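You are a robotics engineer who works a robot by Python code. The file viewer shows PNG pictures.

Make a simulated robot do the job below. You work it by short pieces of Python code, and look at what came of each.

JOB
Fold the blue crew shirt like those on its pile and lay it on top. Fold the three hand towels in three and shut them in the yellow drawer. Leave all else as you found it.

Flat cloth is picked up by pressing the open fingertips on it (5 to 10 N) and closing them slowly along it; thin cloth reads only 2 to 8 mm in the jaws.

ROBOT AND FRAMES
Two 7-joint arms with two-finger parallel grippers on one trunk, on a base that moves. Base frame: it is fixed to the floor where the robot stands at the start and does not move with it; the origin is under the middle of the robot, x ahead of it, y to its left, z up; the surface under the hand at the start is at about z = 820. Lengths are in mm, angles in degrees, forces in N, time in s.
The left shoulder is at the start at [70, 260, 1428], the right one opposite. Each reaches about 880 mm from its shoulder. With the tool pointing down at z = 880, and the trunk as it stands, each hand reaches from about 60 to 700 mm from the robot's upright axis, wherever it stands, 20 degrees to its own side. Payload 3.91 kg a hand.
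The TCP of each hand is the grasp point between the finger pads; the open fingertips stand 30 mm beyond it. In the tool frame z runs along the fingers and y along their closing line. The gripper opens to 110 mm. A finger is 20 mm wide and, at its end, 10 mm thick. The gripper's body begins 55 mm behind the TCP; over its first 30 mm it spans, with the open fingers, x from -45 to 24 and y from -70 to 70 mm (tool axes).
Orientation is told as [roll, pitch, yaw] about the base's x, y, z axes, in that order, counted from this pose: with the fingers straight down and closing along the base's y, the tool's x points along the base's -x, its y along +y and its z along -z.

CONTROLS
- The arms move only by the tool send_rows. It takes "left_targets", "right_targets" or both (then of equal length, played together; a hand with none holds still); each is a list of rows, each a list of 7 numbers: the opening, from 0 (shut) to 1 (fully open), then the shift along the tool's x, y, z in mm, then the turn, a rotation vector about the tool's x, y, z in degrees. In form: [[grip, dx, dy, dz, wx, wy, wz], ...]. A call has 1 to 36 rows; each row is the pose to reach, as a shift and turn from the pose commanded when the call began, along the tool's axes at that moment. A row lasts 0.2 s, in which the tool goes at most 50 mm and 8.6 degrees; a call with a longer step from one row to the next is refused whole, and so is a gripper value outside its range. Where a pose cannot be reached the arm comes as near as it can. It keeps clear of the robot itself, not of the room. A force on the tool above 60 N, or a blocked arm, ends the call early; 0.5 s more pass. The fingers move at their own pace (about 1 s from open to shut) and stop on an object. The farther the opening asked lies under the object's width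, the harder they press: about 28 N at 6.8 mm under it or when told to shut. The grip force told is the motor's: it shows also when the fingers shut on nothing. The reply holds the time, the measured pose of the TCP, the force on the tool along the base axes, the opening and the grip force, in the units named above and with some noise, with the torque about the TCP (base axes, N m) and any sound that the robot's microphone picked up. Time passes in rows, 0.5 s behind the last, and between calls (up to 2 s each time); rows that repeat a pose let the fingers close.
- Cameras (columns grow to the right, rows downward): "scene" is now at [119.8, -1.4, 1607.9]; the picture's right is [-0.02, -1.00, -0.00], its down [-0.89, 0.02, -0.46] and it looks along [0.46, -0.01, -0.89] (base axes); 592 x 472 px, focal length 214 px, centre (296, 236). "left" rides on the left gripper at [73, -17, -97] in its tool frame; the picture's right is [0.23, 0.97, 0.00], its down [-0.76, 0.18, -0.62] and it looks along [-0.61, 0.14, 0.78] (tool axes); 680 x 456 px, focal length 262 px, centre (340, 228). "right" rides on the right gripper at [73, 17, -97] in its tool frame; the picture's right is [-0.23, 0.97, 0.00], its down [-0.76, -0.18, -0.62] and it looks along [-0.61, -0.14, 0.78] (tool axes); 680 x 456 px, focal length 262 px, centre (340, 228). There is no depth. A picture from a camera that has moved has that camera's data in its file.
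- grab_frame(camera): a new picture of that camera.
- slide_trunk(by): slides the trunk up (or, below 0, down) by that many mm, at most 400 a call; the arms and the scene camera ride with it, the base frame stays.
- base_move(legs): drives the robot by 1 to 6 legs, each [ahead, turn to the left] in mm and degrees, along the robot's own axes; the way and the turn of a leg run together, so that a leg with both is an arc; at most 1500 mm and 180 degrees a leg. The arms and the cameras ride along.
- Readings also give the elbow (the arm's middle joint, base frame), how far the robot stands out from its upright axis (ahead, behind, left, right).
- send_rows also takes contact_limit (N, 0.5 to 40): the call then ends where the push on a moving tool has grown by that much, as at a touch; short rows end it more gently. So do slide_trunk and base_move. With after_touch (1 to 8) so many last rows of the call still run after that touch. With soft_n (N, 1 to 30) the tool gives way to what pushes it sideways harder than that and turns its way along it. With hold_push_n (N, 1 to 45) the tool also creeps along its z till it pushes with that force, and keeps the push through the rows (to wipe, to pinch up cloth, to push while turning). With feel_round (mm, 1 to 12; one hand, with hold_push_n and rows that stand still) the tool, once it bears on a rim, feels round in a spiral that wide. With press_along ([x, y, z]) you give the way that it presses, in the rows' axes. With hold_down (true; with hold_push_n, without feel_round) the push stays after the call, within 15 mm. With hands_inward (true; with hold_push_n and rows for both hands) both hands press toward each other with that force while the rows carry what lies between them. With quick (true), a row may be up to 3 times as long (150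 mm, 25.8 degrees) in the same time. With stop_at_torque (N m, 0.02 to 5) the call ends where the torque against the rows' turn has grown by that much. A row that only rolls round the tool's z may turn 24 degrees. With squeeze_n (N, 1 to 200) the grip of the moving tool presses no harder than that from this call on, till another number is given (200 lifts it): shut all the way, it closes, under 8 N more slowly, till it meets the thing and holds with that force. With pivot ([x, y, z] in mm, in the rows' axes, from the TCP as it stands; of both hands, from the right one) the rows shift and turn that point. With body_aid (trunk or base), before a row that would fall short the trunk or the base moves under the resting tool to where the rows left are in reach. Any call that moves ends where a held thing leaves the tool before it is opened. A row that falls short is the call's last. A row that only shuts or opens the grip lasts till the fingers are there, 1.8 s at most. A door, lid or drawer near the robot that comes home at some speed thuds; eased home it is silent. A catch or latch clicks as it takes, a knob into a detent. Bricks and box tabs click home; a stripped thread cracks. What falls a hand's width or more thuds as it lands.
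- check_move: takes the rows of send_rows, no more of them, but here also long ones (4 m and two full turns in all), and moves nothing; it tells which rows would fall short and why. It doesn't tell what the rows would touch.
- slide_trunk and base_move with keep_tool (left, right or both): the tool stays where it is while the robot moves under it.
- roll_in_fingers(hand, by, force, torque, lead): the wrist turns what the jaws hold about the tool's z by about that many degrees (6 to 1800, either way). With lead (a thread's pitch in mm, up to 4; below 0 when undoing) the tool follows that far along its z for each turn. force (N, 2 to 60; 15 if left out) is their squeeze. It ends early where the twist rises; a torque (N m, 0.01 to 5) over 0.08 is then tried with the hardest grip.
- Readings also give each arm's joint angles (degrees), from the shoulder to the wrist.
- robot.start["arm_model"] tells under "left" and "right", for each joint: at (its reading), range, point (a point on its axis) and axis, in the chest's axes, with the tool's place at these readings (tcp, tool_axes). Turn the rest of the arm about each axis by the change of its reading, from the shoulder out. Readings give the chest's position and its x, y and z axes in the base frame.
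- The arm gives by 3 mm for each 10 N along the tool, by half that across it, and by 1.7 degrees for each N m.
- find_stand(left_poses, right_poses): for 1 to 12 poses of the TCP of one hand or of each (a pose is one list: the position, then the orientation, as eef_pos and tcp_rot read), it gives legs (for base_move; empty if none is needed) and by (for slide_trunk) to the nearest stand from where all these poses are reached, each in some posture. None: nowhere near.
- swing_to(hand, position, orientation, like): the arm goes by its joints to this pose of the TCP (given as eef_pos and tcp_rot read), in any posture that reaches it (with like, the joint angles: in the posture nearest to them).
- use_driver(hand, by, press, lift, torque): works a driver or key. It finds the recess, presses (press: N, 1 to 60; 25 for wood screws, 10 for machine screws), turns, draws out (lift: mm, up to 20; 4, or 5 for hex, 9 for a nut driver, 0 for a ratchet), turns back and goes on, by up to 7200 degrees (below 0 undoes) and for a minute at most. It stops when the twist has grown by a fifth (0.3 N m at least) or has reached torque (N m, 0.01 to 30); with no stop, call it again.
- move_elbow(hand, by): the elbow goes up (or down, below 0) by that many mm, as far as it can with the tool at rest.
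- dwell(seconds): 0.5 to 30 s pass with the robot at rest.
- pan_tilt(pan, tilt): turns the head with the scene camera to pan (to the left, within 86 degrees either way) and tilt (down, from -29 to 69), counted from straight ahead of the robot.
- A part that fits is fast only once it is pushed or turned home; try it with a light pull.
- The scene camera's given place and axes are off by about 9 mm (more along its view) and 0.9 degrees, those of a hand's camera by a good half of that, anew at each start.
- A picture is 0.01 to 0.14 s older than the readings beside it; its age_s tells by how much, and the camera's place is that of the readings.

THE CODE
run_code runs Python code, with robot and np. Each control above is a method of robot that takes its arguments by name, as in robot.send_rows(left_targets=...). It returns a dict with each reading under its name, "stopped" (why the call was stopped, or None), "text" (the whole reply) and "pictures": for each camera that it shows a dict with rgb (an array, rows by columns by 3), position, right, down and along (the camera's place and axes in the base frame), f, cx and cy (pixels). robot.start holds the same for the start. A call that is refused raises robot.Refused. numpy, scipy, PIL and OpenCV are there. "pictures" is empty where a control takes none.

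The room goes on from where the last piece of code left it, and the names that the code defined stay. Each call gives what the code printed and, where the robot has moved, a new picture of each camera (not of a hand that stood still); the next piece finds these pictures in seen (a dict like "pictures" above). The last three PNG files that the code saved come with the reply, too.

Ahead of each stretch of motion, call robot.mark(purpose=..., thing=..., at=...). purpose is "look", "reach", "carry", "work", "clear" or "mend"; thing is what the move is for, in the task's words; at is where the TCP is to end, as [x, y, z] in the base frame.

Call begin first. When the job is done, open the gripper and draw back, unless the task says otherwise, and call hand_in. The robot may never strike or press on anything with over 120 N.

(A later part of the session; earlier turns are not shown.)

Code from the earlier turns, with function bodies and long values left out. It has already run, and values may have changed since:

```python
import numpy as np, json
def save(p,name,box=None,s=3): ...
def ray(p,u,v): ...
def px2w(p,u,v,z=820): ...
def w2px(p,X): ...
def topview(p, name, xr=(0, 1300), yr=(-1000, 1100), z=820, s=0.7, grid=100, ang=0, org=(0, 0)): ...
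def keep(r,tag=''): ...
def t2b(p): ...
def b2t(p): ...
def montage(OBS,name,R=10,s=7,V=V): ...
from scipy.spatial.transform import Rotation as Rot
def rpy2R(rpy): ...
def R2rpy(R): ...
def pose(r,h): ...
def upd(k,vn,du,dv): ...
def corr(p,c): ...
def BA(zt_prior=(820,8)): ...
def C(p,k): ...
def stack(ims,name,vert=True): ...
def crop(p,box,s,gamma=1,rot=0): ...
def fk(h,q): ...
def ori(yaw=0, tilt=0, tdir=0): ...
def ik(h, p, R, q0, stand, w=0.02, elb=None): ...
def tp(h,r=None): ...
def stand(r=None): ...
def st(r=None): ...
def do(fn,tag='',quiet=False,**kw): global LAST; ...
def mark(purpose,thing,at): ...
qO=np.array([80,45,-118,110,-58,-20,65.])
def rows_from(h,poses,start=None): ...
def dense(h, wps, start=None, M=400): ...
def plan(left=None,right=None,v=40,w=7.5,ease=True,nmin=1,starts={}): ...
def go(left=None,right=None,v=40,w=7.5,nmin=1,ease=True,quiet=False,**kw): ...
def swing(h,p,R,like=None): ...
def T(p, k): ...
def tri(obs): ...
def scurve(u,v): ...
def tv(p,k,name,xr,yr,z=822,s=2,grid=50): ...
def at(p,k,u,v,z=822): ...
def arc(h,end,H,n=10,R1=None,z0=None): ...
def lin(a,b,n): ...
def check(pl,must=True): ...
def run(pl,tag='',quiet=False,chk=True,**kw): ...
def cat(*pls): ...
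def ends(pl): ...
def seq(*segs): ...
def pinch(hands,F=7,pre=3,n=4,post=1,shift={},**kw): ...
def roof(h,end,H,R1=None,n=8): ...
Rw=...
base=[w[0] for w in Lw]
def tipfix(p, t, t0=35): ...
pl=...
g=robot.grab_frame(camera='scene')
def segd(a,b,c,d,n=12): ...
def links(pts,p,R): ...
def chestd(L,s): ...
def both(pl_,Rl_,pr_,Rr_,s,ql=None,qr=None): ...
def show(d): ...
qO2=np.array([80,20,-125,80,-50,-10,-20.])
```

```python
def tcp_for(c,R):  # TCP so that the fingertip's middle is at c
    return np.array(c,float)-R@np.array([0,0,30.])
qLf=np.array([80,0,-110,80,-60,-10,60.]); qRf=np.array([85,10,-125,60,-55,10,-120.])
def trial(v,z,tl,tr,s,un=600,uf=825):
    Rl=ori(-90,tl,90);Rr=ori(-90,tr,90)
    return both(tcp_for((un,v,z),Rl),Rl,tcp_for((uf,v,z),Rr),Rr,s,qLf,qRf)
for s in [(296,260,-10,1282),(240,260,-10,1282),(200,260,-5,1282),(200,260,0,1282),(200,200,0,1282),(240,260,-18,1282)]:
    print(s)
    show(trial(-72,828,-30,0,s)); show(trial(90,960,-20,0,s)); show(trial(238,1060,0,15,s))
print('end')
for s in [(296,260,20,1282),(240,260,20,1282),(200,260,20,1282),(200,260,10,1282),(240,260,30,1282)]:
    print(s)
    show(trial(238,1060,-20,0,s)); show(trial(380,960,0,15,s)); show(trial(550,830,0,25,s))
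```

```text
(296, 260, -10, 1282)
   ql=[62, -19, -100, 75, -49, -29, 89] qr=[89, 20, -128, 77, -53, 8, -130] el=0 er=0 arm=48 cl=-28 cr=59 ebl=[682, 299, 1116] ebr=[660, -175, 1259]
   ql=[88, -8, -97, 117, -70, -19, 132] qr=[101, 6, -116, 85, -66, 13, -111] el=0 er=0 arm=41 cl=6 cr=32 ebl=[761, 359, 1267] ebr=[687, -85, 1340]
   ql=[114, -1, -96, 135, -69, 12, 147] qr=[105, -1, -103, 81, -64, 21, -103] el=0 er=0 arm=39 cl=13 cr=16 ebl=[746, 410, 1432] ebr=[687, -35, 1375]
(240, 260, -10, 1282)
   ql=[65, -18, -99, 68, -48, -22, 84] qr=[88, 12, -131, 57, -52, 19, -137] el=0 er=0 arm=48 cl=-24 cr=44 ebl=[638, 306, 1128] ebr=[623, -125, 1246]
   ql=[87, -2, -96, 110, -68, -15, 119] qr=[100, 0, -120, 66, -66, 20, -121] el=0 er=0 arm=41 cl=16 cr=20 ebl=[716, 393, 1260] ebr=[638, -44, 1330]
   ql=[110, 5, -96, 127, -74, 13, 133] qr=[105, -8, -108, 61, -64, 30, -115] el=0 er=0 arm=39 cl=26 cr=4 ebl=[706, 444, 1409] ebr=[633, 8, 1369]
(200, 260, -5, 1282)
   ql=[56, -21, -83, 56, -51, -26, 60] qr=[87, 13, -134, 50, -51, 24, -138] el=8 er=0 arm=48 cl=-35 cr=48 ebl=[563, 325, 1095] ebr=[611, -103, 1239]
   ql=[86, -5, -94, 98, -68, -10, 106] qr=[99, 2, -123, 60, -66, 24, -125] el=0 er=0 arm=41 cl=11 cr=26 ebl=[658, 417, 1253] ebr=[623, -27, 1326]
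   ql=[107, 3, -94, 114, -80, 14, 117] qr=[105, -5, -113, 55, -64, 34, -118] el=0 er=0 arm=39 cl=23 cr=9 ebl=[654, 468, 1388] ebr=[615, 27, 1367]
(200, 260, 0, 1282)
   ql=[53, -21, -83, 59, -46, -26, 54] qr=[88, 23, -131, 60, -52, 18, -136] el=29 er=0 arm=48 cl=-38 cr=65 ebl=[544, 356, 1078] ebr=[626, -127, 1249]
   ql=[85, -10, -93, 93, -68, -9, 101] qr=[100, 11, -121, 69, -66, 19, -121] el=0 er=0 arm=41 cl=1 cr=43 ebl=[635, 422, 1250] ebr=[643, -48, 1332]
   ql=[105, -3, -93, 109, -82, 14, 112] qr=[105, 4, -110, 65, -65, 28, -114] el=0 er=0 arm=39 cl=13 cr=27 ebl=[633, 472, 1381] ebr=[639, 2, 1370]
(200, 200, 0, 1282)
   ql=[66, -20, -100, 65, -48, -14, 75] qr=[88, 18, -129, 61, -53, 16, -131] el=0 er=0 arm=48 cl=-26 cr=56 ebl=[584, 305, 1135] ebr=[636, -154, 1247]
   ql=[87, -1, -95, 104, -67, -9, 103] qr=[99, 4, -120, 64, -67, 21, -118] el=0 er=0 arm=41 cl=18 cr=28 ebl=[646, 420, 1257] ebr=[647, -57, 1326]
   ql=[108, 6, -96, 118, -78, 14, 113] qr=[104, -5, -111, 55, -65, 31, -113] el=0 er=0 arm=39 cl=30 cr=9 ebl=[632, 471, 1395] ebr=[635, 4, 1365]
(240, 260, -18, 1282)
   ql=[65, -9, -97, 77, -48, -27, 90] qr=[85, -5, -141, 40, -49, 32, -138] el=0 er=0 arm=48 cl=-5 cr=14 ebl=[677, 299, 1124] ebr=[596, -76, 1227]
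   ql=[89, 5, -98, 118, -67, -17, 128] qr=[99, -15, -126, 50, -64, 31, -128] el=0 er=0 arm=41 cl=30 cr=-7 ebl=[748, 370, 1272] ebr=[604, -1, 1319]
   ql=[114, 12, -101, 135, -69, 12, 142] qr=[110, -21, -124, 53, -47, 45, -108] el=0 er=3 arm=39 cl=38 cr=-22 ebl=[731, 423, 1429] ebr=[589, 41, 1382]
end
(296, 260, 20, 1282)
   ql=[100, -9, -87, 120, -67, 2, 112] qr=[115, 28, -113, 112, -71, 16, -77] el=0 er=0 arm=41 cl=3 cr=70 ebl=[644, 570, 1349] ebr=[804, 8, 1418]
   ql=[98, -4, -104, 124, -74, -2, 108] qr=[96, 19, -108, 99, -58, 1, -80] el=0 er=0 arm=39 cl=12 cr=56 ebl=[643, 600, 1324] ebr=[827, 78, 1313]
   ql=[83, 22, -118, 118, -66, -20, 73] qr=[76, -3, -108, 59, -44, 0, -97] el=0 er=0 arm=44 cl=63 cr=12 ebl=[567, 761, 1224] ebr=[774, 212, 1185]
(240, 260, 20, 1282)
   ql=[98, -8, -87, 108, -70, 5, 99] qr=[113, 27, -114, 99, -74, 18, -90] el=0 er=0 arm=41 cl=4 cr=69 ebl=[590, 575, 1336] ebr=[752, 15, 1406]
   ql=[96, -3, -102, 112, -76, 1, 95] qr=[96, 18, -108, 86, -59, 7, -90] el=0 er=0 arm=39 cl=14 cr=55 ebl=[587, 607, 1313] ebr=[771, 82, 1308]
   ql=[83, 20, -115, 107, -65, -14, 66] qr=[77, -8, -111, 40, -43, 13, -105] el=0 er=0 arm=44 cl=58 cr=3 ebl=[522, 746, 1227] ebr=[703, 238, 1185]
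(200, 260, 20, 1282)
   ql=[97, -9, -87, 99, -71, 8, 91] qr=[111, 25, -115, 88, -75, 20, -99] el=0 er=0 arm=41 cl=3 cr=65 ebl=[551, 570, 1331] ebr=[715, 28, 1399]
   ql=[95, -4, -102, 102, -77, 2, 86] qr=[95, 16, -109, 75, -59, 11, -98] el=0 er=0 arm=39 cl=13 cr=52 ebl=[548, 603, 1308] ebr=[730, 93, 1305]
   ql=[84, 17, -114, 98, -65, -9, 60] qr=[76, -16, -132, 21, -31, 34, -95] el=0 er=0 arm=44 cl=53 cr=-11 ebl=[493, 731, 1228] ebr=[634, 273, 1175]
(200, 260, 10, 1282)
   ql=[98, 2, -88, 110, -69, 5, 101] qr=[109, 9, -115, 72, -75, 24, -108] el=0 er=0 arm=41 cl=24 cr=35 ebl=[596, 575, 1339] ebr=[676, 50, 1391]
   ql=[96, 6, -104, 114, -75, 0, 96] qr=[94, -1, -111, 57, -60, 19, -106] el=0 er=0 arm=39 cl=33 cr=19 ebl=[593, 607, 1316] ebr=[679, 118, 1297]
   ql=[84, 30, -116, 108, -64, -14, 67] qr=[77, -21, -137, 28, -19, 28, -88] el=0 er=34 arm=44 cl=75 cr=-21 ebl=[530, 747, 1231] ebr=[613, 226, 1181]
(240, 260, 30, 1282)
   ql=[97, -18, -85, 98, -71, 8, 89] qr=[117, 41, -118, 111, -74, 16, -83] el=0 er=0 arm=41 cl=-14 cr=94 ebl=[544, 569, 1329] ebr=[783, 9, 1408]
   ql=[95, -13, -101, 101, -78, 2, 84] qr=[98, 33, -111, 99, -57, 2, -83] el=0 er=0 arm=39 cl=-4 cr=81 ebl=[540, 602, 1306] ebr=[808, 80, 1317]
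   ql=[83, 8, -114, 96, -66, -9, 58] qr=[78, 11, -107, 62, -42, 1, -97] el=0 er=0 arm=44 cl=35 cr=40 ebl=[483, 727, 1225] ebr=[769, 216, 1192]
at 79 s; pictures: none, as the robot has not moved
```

```python
print('hem far',at(seen['right'],'R',176.5,152,825).round(1),'near',at(seen['right'],'R',576,51,825).round(1))
s=(296,260,-18,1282)
d=trial(-84,828,-30,0,s,598,830); show(d)
d=trial(-84,905,-30,0,s,590,845); show(d)
mark('reach','blue crew shirt',(845,-84,935))
do('base_move',legs=[[0,-18]])
swing('right',(845,-84,935),ori(-90),d['qr'])
Rl=ori(-90,-30,90); pl_=tcp_for((585,-60,905),Rl)
mark('reach','blue crew shirt',pl_)
swing('left',pl_,Rl,d['ql'])
```

```text
hem far [851.1 -93.  825. ] near [563.3 -93.3 825. ]
   ql=[63, -13, -98, 80, -50, -33, 95] qr=[88, 7, -130, 62, -53, 16, -137] el=0 er=0 arm=54 cl=-16 cr=36 ebl=[710, 276, 1113] ebr=[634, -146, 1249]
   ql=[72, -15, -94, 89, -61, -31, 110] qr=[96, 7, -127, 65, -58, 20, -137] el=0 er=0 arm=76 cl=-13 cr=36 ebl=[726, 260, 1168] ebr=[634, -148, 1302]
t 80.8 stopped None stand [ 296.3  259.2  -18.4 1282.5]
  left [702.7 313.3 925. ] [  0.  -35.4 -18.7] F [ 0.8 -2.4 -0.6] gap 43.6 gf 0.0 elb [ 720.  632. 1065.] q [45.0, 41.0, -99.0, 143.0, 20.0, -101.0, 77.0]
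  right [ 591.1 -193.2  934.9] [ 0.2  0.  71.3] F [-0.1 -0.3  0. ] gap 44.4 gf 0.1 elb [ 441. -353. 1281.] q [92.0, 51.0, -112.0, 120.0, -71.0, -9.0, 67.0]
t 85.2 stopped None stand [ 296.8  259.9  -18.4 1284. ]
  left [703.2 313.5 925.2] [ -0.1 -35.4 -18.6] F [ 0.9 -2.2 -0.5] gap 43.6 gf 0.0 elb [ 720.  632. 1067.] q [45.0, 41.0, -99.0, 142.0, 20.0, -101.0, 77.0]
  right [845.6 -84.3 934.9] [ -0.2  -0.1 -89.9] F [ 0.2  0.1 -0.1] gap 44.4 gf 0.0 elb [ 634. -146. 1301.] q [95.0, 6.0, -127.0, 63.0, -59.0, 20.0, -138.0]
t 87.4 stopped None stand [ 296.3  259.4  -18.4 1282.5]
  left [584.5 -45.4 931.1] [  0.2 -30.  -90.1] F [ 0.1 -0.1  1. ] gap 43.6 gf 0.1 elb [ 735.  273. 1155.] q [70.0, -12.0, -92.0, 95.0, -64.0, -35.0, 113.0]
  right [845.1 -84.7 934.4] [ -0.2  -0.1 -90. ] F [-0.1 -0.1 -0.1] gap 44.4 gf 0.0 elb [ 634. -146. 1300.] q [95.0, 6.0, -127.0, 63.0, -59.0, 20.0, -138.0]
at 87 s; pictures: scene, right, left
```

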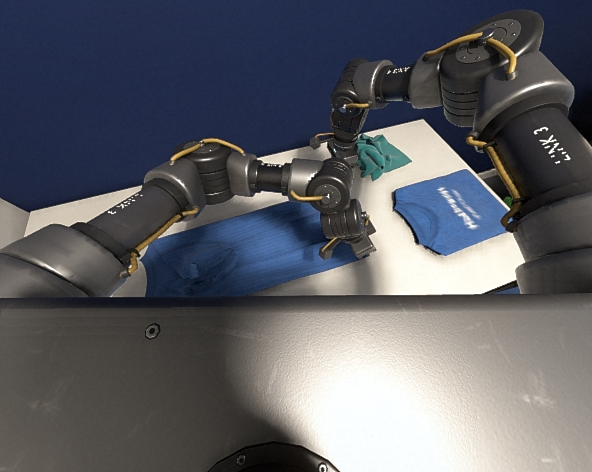

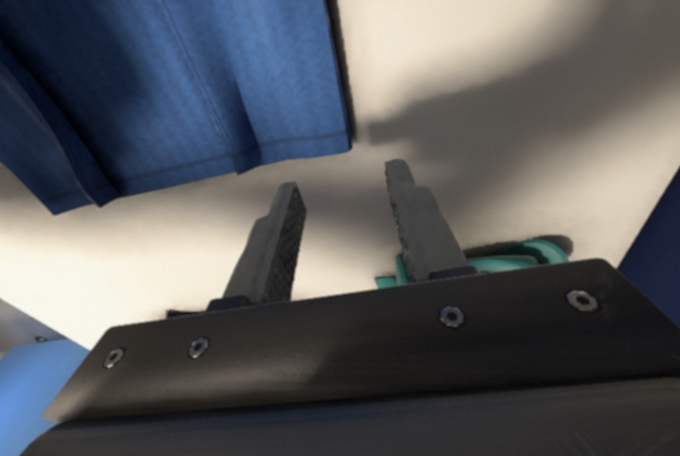

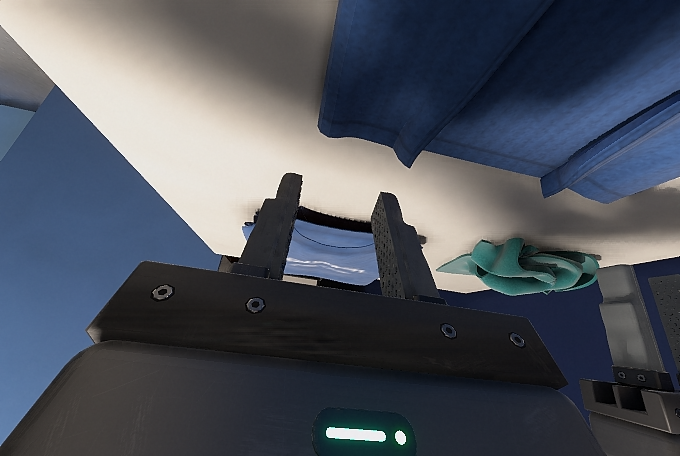

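```python
Lc,Rc_=T(seen['left'],'L'),T(seen['right'],'R')
print('near',tri([(Lc,(318,130)),(Rc_,(53,214))]).round(1),px2w(Lc,319,131,826).round(1),'far',tri([(Lc,(607,203)),(Rc_,(351,150))]).round(1),px2w(Rc_,351,150,826).round(1))
print('flapN',tri([(Lc,(409,167)),(Rc_,(102,206))]).round(1),'flapF',tri([(Lc,(546,199)),(Rc_,(238,174))]).round(1))
```

```text
near [566.2 -94.6 828. ] [567.  -98.7 826. ] far [849.4 -95.5 833.8] [849.5 -97.1 826. ]
flapN [642.4 -89.5 847.8] flapF [766.8 -86.7 851.8]
at 87 s; pictures: none, as the robot has not moved
```

```python
def low_edge_tcp(c,R):
    # TCP such that the lower edge of the fingertips is at c
    sx=10 if (R@[1,0,0])[2]<0 else -10
    if abs((R@[1,0,0])[2])<0.03: sx=0
    return np.array(c,float)-R@np.array([sx,0,30.])
pl_=low_edge_tcp((596.5,-75,829),Rl)
mark('reach','blue crew shirt',pl_)
go(left=[(pl_+[0,5,35],None,0.32),(pl_,None,0.32)],right=[((823,-84,895),None,0.32),((820.5,-84,859),None,0.32)],v=28)
pinch(['left','right'],F=8,pre=4,n=6,post=2,shift={'left':(12,0,0),'right':(-12,0,0)})
```

```text
check n=5: every row is in reach
t 88.9 stopped None stand [ 296.2  259.9  -18.4 1282.4]
  left [596.3 -68.4 859.1] [  0.2 -30.  -90.1] F [ 0.4 -0.4  1.7] gap 35.6 gf 0.1 elb [ 715.  273. 1119.] q [64.0, -13.0, -99.0, 82.0, -51.0, -33.0, 97.0]
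  right [820.6 -83.1 859.8] [  0.    0.2 -90. ] F [-0.3 -0.2  1.3] gap 35.4 gf 0.1 elb [ 629. -154. 1251.] q [88.0, 8.0, -128.0, 65.0, -54.0, 14.0, -136.0]
   left joints allow a turn about the tool's z of: [290.0, -100.0] | right joints allow a turn about the tool's z of: [330.0, -40.0]
t 91.5 stopped None stand [ 295.2  261.   -18.4 1282.4]
  left [607.8 -72.  854.7] [ -0.2 -30.4 -89.9] F [-1.5  0.   8. ] gap 5.4 gf 3.4 elb [ 715.  275. 1117.] q [64.0, -12.0, -98.0, 79.0, -49.0, -31.0, 94.0]
  right [809.1 -82.8 854.9] [  0.5   0.  -90. ] F [ 1.5 -0.   7.7] gap 6.7 gf 6.4 elb [ 625. -164. 1250.] q [88.0, 9.0, -128.0, 68.0, -53.0, 11.0, -135.0]
   left joints allow a turn about the tool's z of: [290.0, -110.0] | right joints allow a turn about the tool's z of: [330.0, -50.0]
at 92 s; pictures: scene, right, left
```

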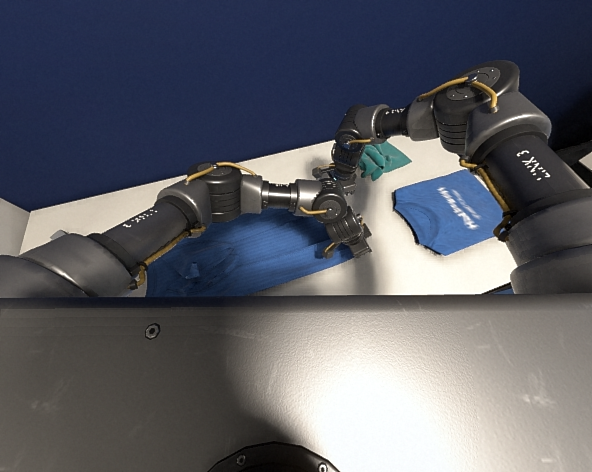

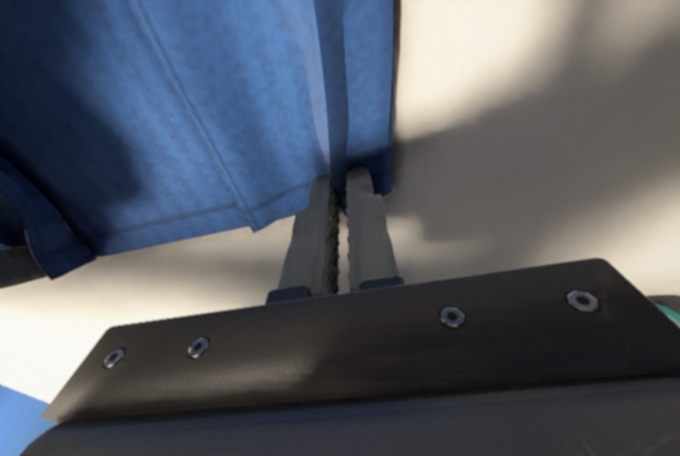

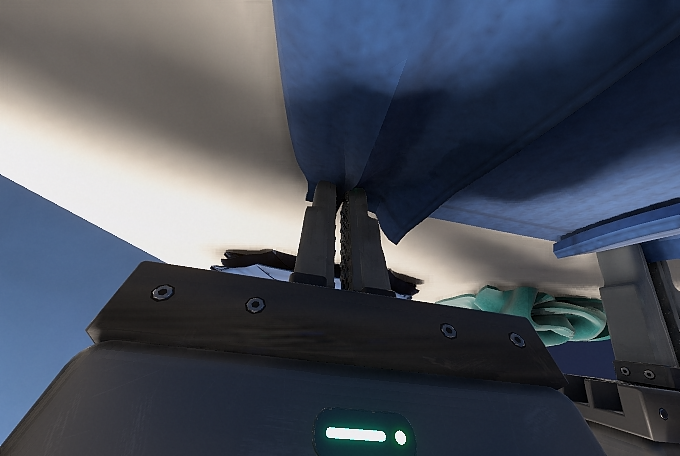

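```python
uL,uR=607,811
def hp(v,z,tl,tr): 
    Rl=ori(-90,tl,90);Rr=ori(-90,tr,90)
    return (tcp_for((uL,v-6,z+3),Rl),Rl),(tcp_for((uR,v-6,z),Rr),Rr)
for s in [(296,260,-18,1282),(296,260,0,1282),(296,260,20,1282)]:
    a,b=hp(215,1100,-25,12); show(both(a[0],a[1],b[0],b[1],s,qLf,qRf))
W=[hp(-45,875,-30,0),hp(20,945,-29,3),hp(90,1015,-28,6),hp(160,1075,-26,9),hp(215,1100,-25,12)]
mark('work','blue crew shirt',W[-1][0][0])
go(left=[w[0] for w in W],right=[w[1] for w in W],v=32)
```

```text
ql=[149, 0, -144, 142, -1, 0, 137] qr=[111, -9, -102, 74, -68, 28, -109] el=29 er=0 arm=37 cl=14 cr=-3 ebl=[642, 400, 1594] ebr=[640, -28, 1406]
   ql=[110, 7, -89, 136, -59, -1, 133] qr=[112, 16, -103, 99, -67, 21, -92] el=0 er=0 arm=37 cl=30 cr=47 ebl=[723, 535, 1410] ebr=[714, -72, 1416]
   ql=[102, -9, -82, 118, -66, 5, 111] qr=[120, 42, -111, 123, -66, 16, -78] el=0 er=0 arm=37 cl=1 cr=95 ebl=[641, 567, 1363] ebr=[779, -88, 1423]
check n=14: left hand would fall short: row 12, 13, 14 (row 12: joint 4 at its end (1 is at the shoulder); short by 8.0 mm and 0.0 degrees; the last pose is in reach with the trunk moved by -150.0 mm; with body_aid the robot looks for a place from which the rows are in reach)
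Traceback (most recent call last):
  File "code39", line 10, in <module>
    go(left=[w[0] for w in W],right=[w[1] for w in W],v=32)
    ~~^^^^^^^^^^^^^^^^^^^^^^^^^^^^^^^^^^^^^^^^^^^^^^^^^^^^^
  File "code14", line 50, in go
    return run(plan(left,right,v,w,ease,nmin),quiet=quiet,**kw)
  File "code24", line 10, in run
    if chk: check(pl)
            ~~~~~^^^^
  File "code24", line 7, in check
    if must and not ok: raise RuntimeError('not in reach')
                        ^^^^^^^^^^^^^^^^^^^^^^^^^^^^^^^^^^
RuntimeError: not in reach
at 92 s; pictures: scene
```

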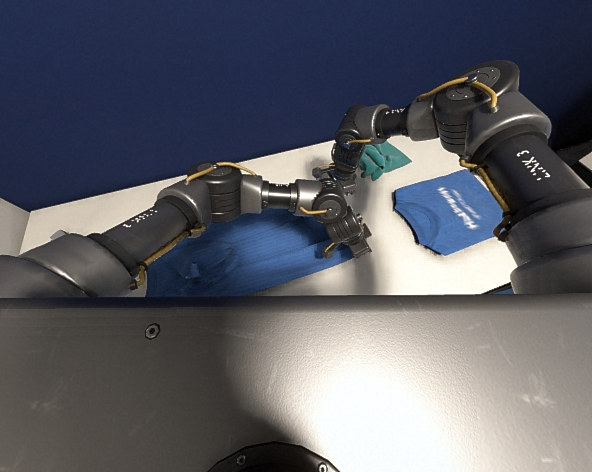

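```python
for s in [(296,260,-18,1282),(296,260,15,1282),(296,260,20,1282)]:
    a,b=hp(205,1095,-12,12); show(both(a[0],a[1],b[0],b[1],s,qLf,qRf))
for s in [(296,260,15,1282),(296,260,20,1282)]:
    a,b=hp(560,835,0,25); show(both(a[0],a[1],b[0],b[1],s,qLf,qRf))
W=[hp(-45,875,-28,0),hp(20,945,-23,3),hp(90,1015,-18,6),hp(155,1073,-14,9),hp(205,1095,-12,12)]
go(left=[w[0] for w in W],right=[w[1] for w in W],v=32)
```

```text
ql=[130, 7, -109, 142, -45, 5, 152] qr=[110, -8, -102, 75, -68, 28, -110] el=0 er=0 arm=25 cl=24 cr=0 ebl=[729, 413, 1520] ebr=[641, -38, 1403]
   ql=[107, -15, -82, 112, -76, 11, 117] qr=[117, 37, -110, 118, -65, 17, -82] el=0 er=0 arm=25 cl=-13 cr=86 ebl=[658, 492, 1390] ebr=[763, -95, 1421]
   ql=[106, -20, -81, 108, -77, 11, 111] qr=[120, 44, -112, 124, -65, 16, -79] el=0 er=0 arm=25 cl=-21 cr=97 ebl=[637, 496, 1383] ebr=[777, -97, 1420]
   ql=[84, 28, -119, 122, -65, -21, 76] qr=[76, -12, -108, 52, -45, 3, -99] el=0 er=0 arm=26 cl=73 cr=-4 ebl=[588, 767, 1232] ebr=[744, 219, 1186]
   ql=[84, 23, -117, 118, -66, -18, 73] qr=[77, -3, -107, 62, -45, -2, -95] el=0 er=0 arm=26 cl=63 cr=12 ebl=[566, 763, 1231] ebr=[775, 213, 1187]
check n=14: every row is in reach
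t 94.9 stopped None stand [ 296.9  259.5  -18.4 1282.5]
  left [ 607.8  202.5 1126.1] [  0.3 -11.6 -89.8] F [-0.1  0.2  0.4] gap 2.1 gf 28.1 elb [ 785.  404. 1434.] q [114.0, 10.0, -88.0, 143.0, -70.0, 8.0, 157.0]
  right [ 813.   191.8 1120.3] [ -0.7  12.2 -90. ] F [ 0.1 -0.3 -0.5] gap 6.5 gf 5.8 elb [ 639.  -35. 1401.] q [110.0, -9.0, -103.0, 74.0, -68.0, 29.0, -111.0]
   left joints allow a turn about the tool's z of: [330.0, -10.0] | right joints allow a turn about the tool's z of: [290.0, -90.0]
at 95 s; pictures: scene, right, left
```

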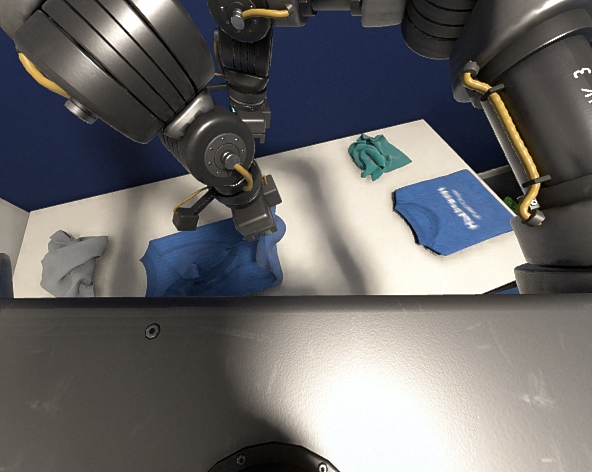

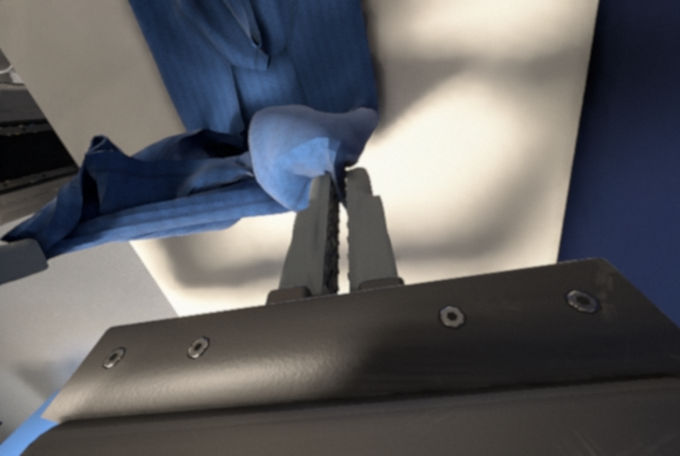

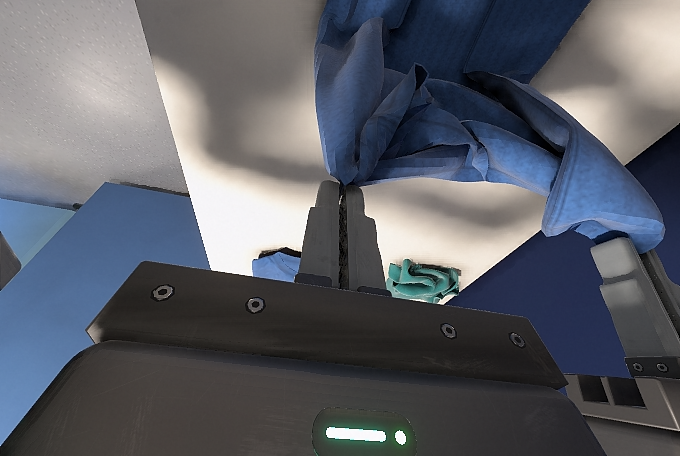

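```python
stack([crop(seen['left'],(290,0,680,270),3.4,0.65)],'a.png')
stack([crop(seen['right'],(0,0,400,290),3.4,0.65)],'b.png')
stack([crop(seen['scene'],(130,190,310,305),7,0.7)],'c.png')
```

```text
at 95 s; pictures: a.png, b.png, c.png
```

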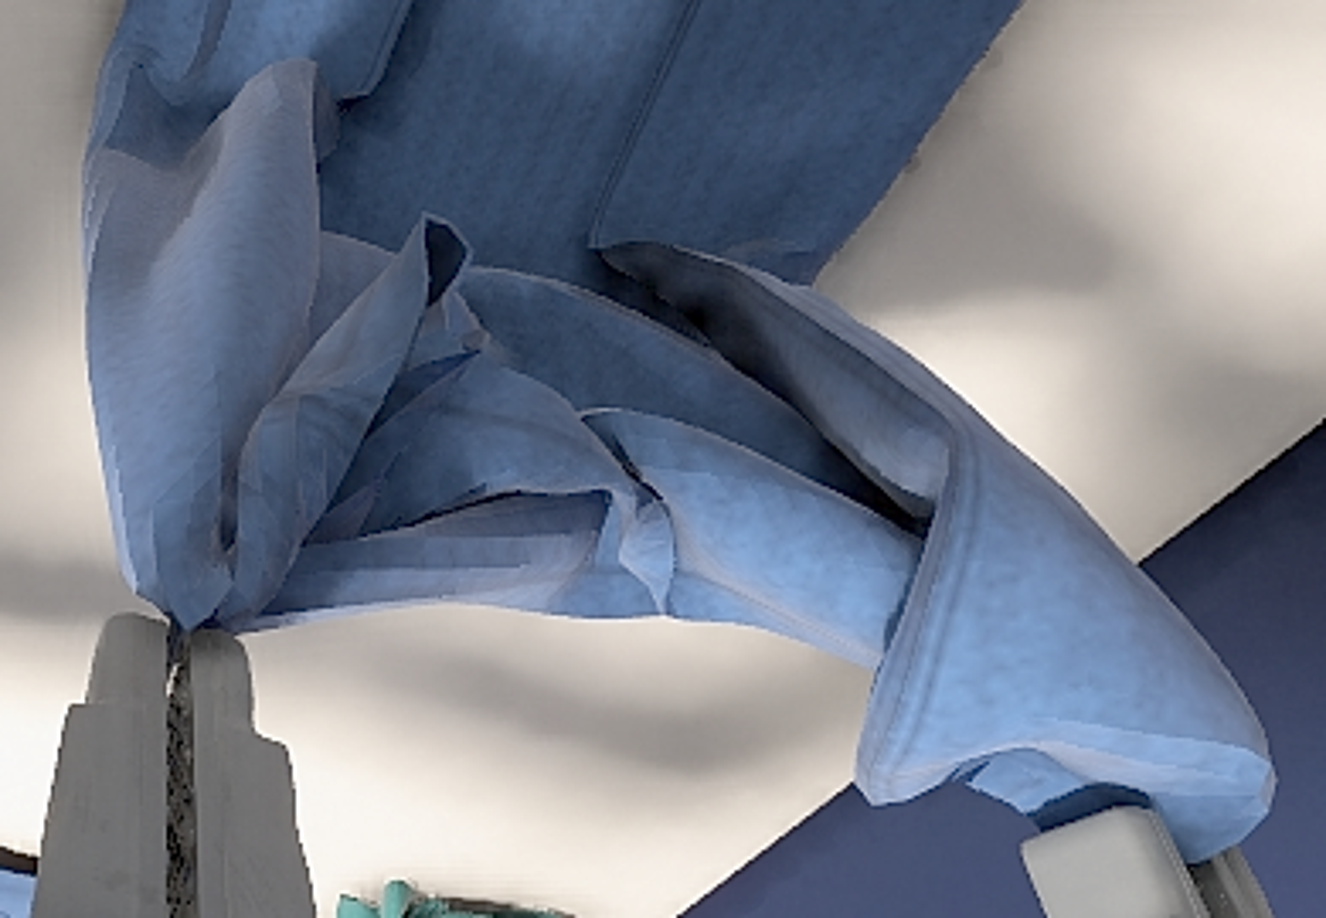

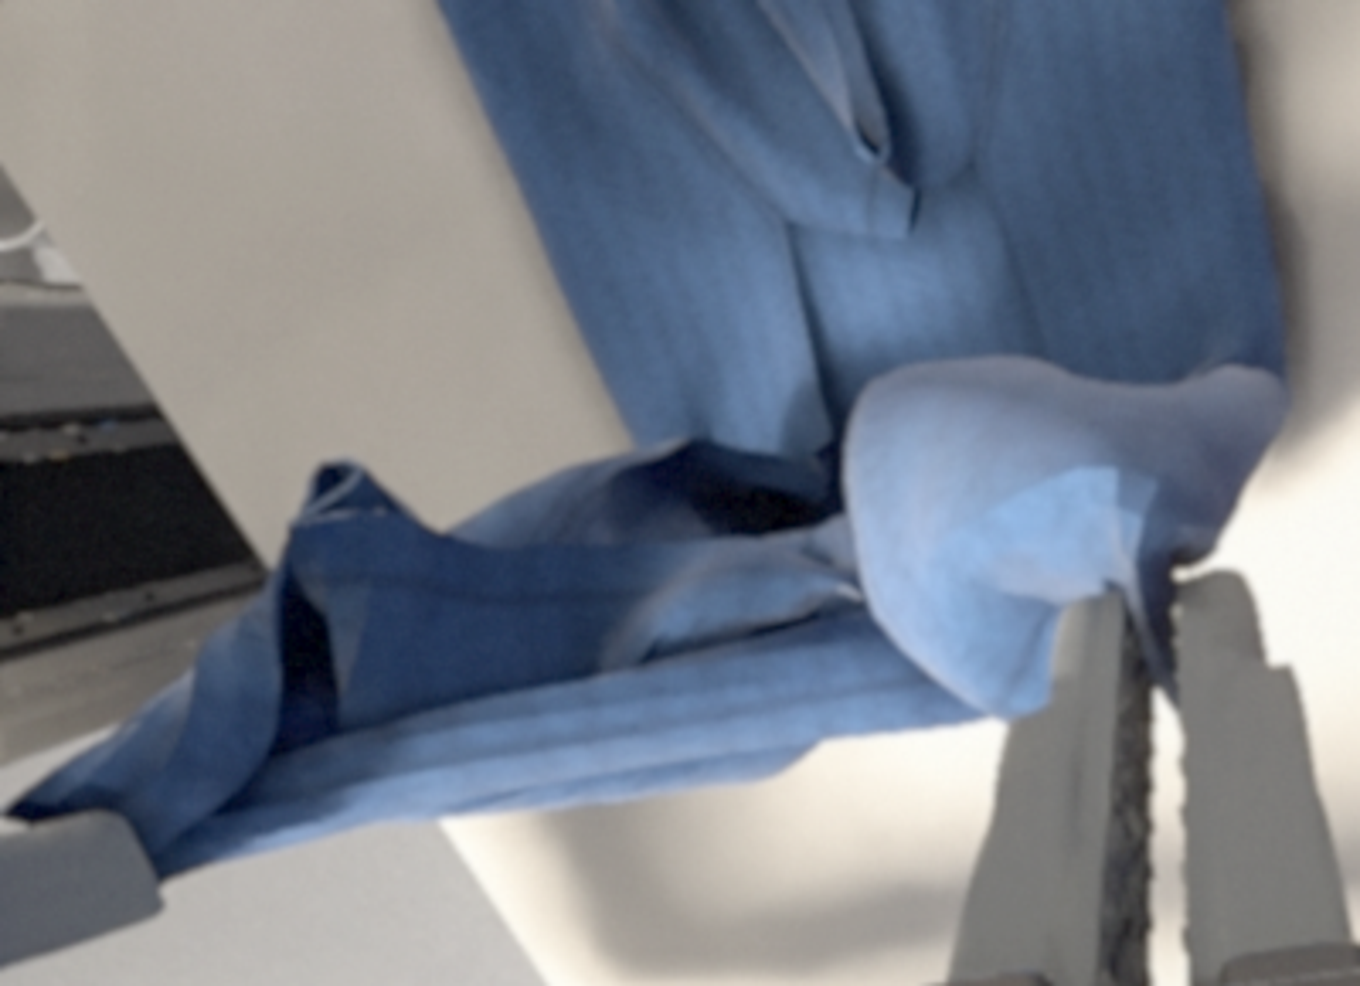

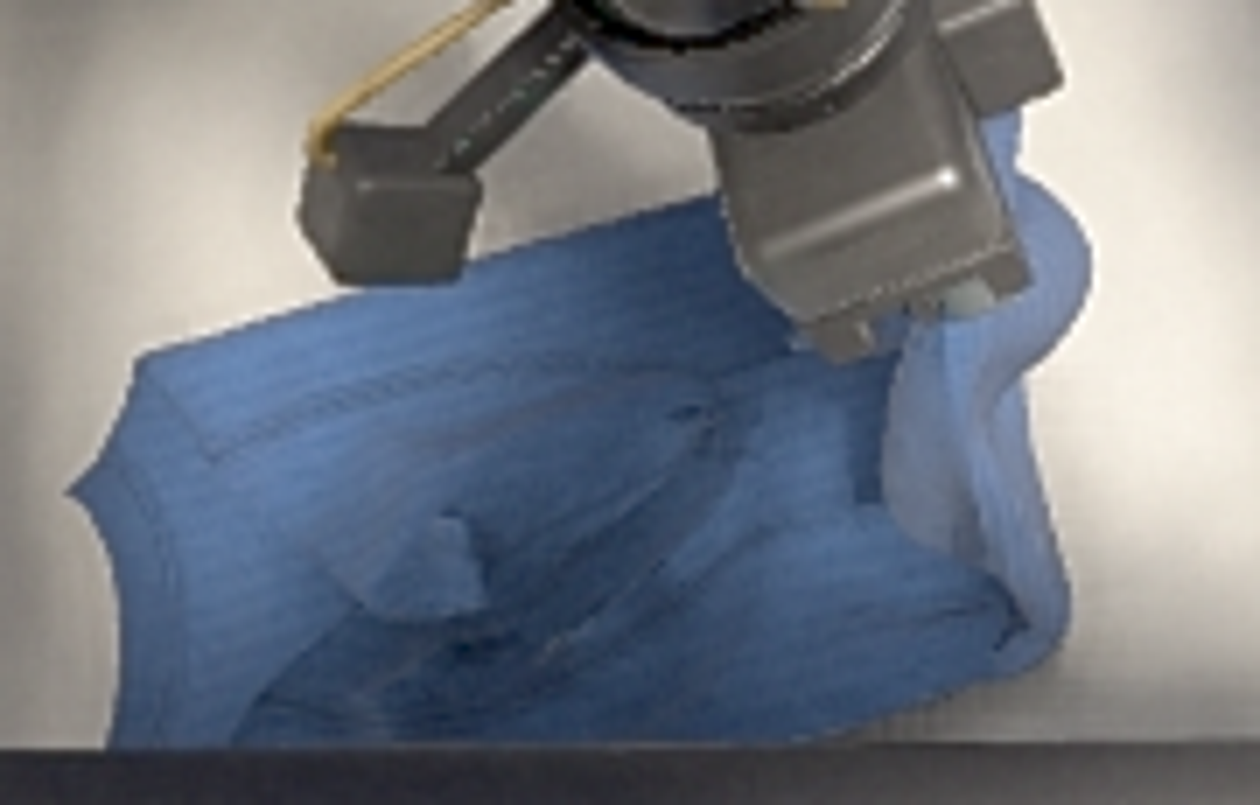

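```python
mark('work','blue crew shirt',(607,550,865))
do('base_move',legs=[[0,34]],keep_tool='both')
```

```text
t 101.7 stopped None stand [ 296.6  259.5   15.8 1281.8]
  left [ 608.   203.5 1126.8] [  0.2 -11.6 -89.7] F [-0.5  0.6  0.2] gap 2.1 gf 28.4 elb [ 645.  491. 1420.] q [113.0, -16.0, -87.0, 112.0, -68.0, 13.0, 118.0]
  right [ 813.2  194.1 1120.6] [ -0.4  12.  -89.6] F [ 0.2 -0.2 -0.4] gap 6.5 gf 5.8 elb [ 776.  -96. 1389.] q [111.0, 39.0, -100.0, 118.0, -73.0, 15.0, -83.0]
at 102 s; pictures: scene
```

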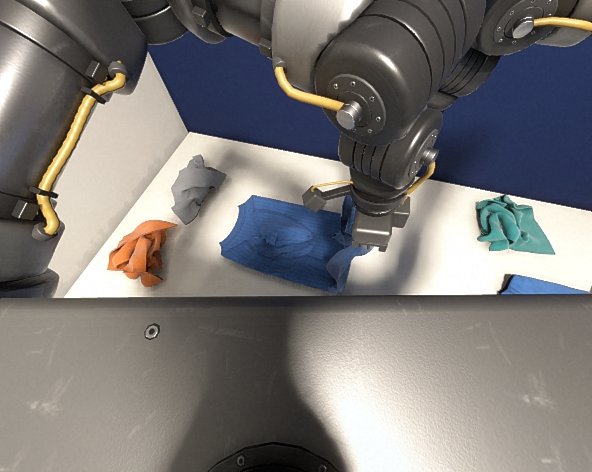

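```python
W=[hp(255,1098,-10,13),hp(320,1050,-8,16),hp(400,975,-5,20),hp(480,900,-2,24),hp(548,843,0,26)]
go(left=[w[0] for w in W],right=[w[1] for w in W],v=30)
g=robot.grab_frame(camera='scene')
tv(g['pictures']['scene'],'S','a.png',(480,950),(150,700),s=2.2,grid=50,z=835);
```

```text
check n=16: every row is in reach
t 106.0 stopped None stand [ 296.2  259.9   15.7 1280.9]
  left [606.8 542.3 875.3] [  0.    0.1 -90.2] F [0.1 0.1 0.4] gap 2.1 gf 27.6 elb [ 594.  757. 1235.] q [85.0, 25.0, -118.0, 123.0, -67.0, -20.0, 79.0]
  right [810.4 528.8 870. ] [  0.1  26.  -90.2] F [ 0.4 -0.3  1.2] gap 6.5 gf 5.8 elb [ 763.  198. 1196.] q [78.0, -7.0, -110.0, 61.0, -42.0, 1.0, -95.0]
   left joints allow a turn about the tool's z of: [250.0, -90.0] | right joints allow a turn about the tool's z of: [290.0, -100.0]
at 107 s; pictures: scene, right, left, a.png
```

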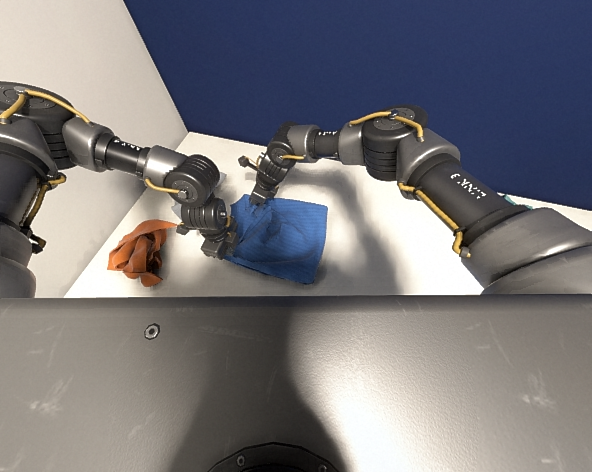

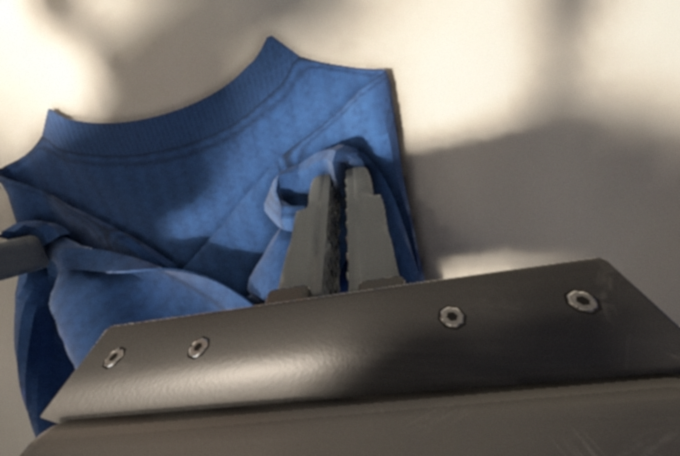

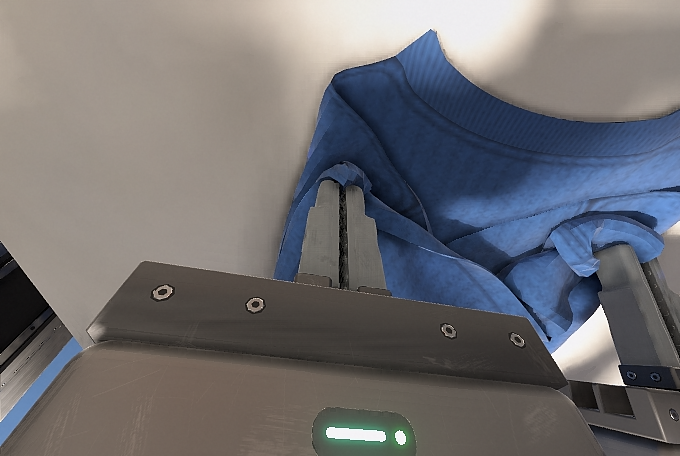

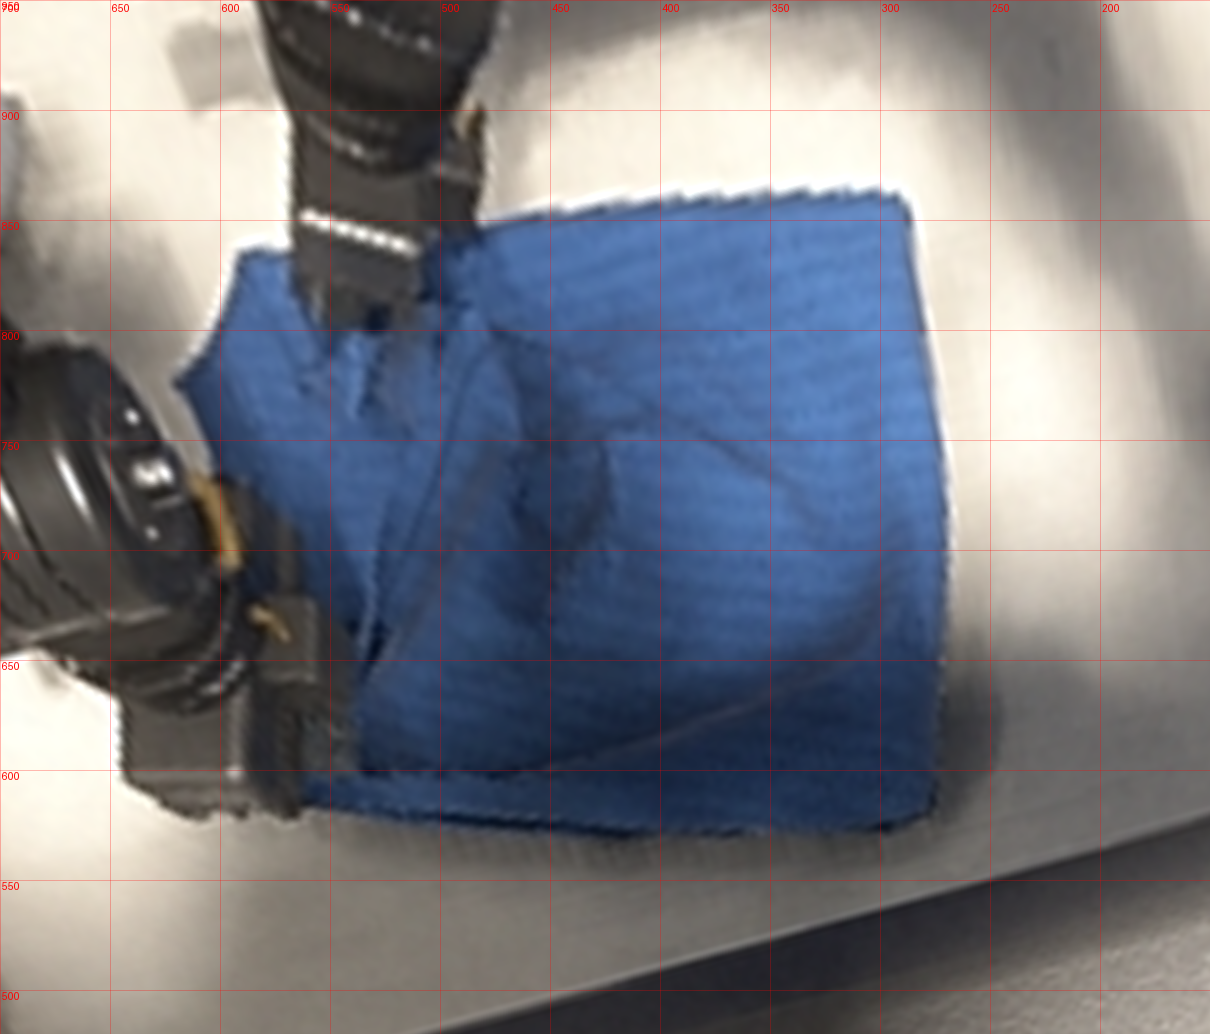

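```python
pL,RL=tp('left'); pR,RR=tp('right')
pl=seq(dict(left=[(pL+[-6,16,-2],None,0)],right=[(pR+[12,20,0],None,0)],v=8,ease=False),
       dict(left=[(pL+[-12,22,-3],None,0.25)],right=[(pR+[20,26,0],None,0.25)],v=3,ease=False),
       dict(left=[(pL+[-14,50,0],None,0.25),(pL+[-14,60,75],None,0.3)],right=[(pR+[22,45,2],None,0.25),(pR+[15,30,80],None,0.3)],v=22,ease=False))
mark('clear','blue crew shirt',pL+[-14,60,75])
run(pl)
g=robot.grab_frame(camera='scene')
tv(g['pictures']['scene'],'S','a.png',(480,950),(150,700),s=2.2,grid=50,z=835);
```

```text
check n=12: every row is in reach
t 111.3 stopped None stand [ 296.8  260.7   15.8 1281.8]
  left [592.8 602.6 950.8] [  0.   -0.1 -90.2] F [-0.3  0.4 -0.5] gap 32.2 gf 0.1 elb [ 543.  815. 1302.] q [96.0, 37.0, -116.0, 133.0, -70.0, -11.0, 76.0]
  right [826.  559.4 950. ] [ -0.1  25.7 -90.3] F [ 0.4  0.3 -0.5] gap 31.5 gf 0.0 elb [ 757.  224. 1249.] q [86.0, -11.0, -106.0, 56.0, -49.0, 7.0, -92.0]
   left joints allow a turn about the tool's z of: [240.0, -90.0] | right joints allow a turn about the tool's z of: [320.0, -110.0]
at 111 s; pictures: scene, right, left, a.png
```

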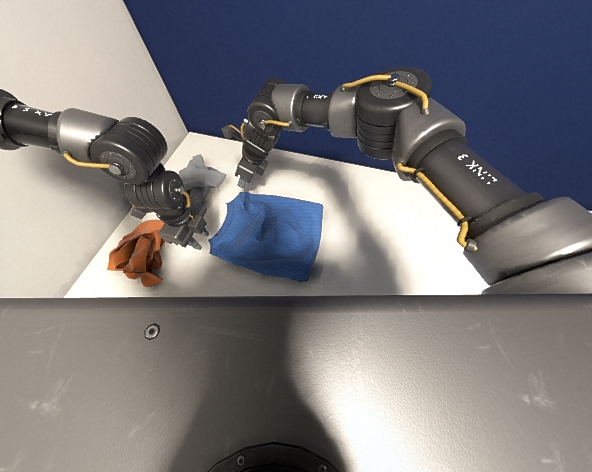

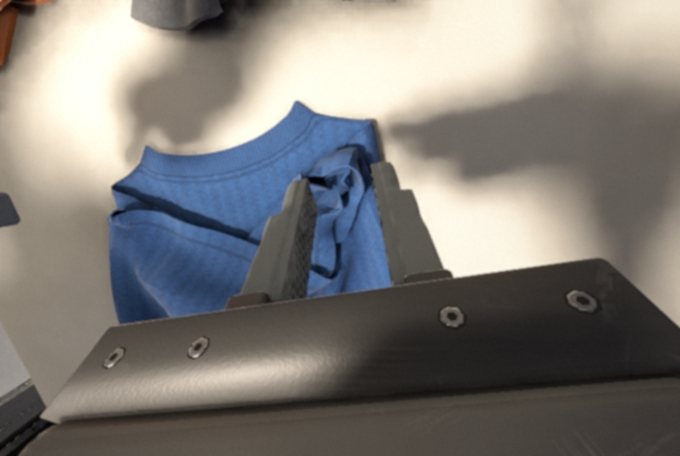

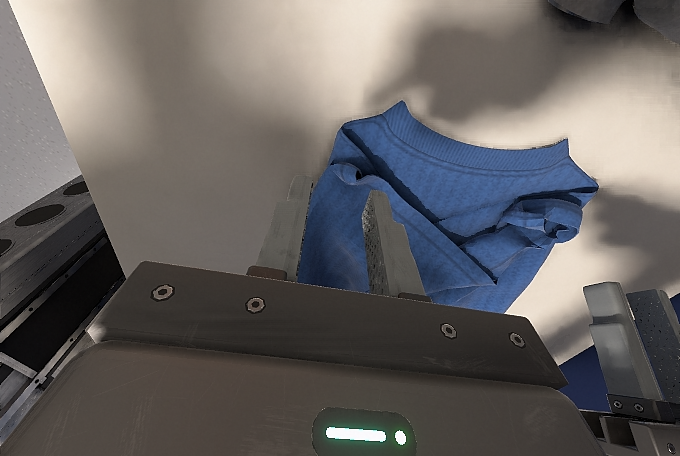

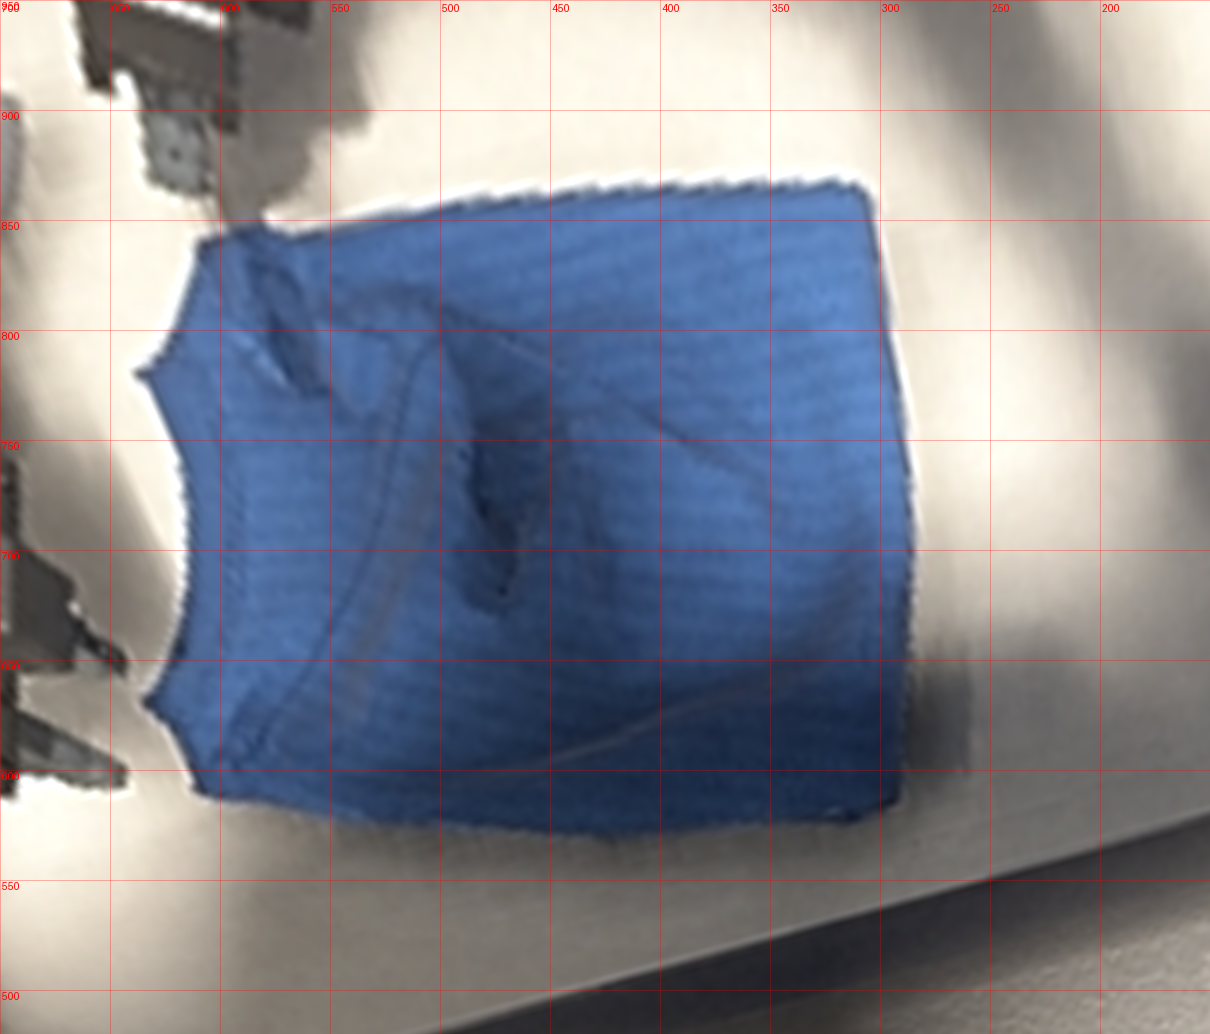

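```python
stack([crop(seen['left'],(290,80,620,320),4,0.6)],'a.png')
stack([crop(seen['right'],(90,90,420,330),4,0.6)],'b.png')
Lc,Rc_,Sc=T(seen['left'],'L'),T(seen['right'],'R'),T(g['pictures']['scene'],'S')
for n,a,b in [('neckN',(402,100),(146,146)),('neckF',(568,138),(298,100)),('shF',(598,188),(376,120)),('shN',(341,126),(111,187)),('hemF',(498,283),(333,279))]:
    X=tri([(Lc,a),(Rc_,b)]); print(n,X.round(1),w2px(Lc,X)[0].round(),w2px(Rc_,X)[0].round())
```

```text
neckN [636.7 643.4 817.5] [402. 100.] [146. 146.]
neckF [792.4 647.6 818.6] [568. 138.] [298. 100.]
shF [854.  614.2 824.8] [600. 187.] [376. 122.]
shN [592.  613.8 825.4] [341. 127.] [111. 186.]
hemF [796.9 498.8 863.1] [498. 284.] [333. 278.]
at 111 s; pictures: a.png, b.png
```

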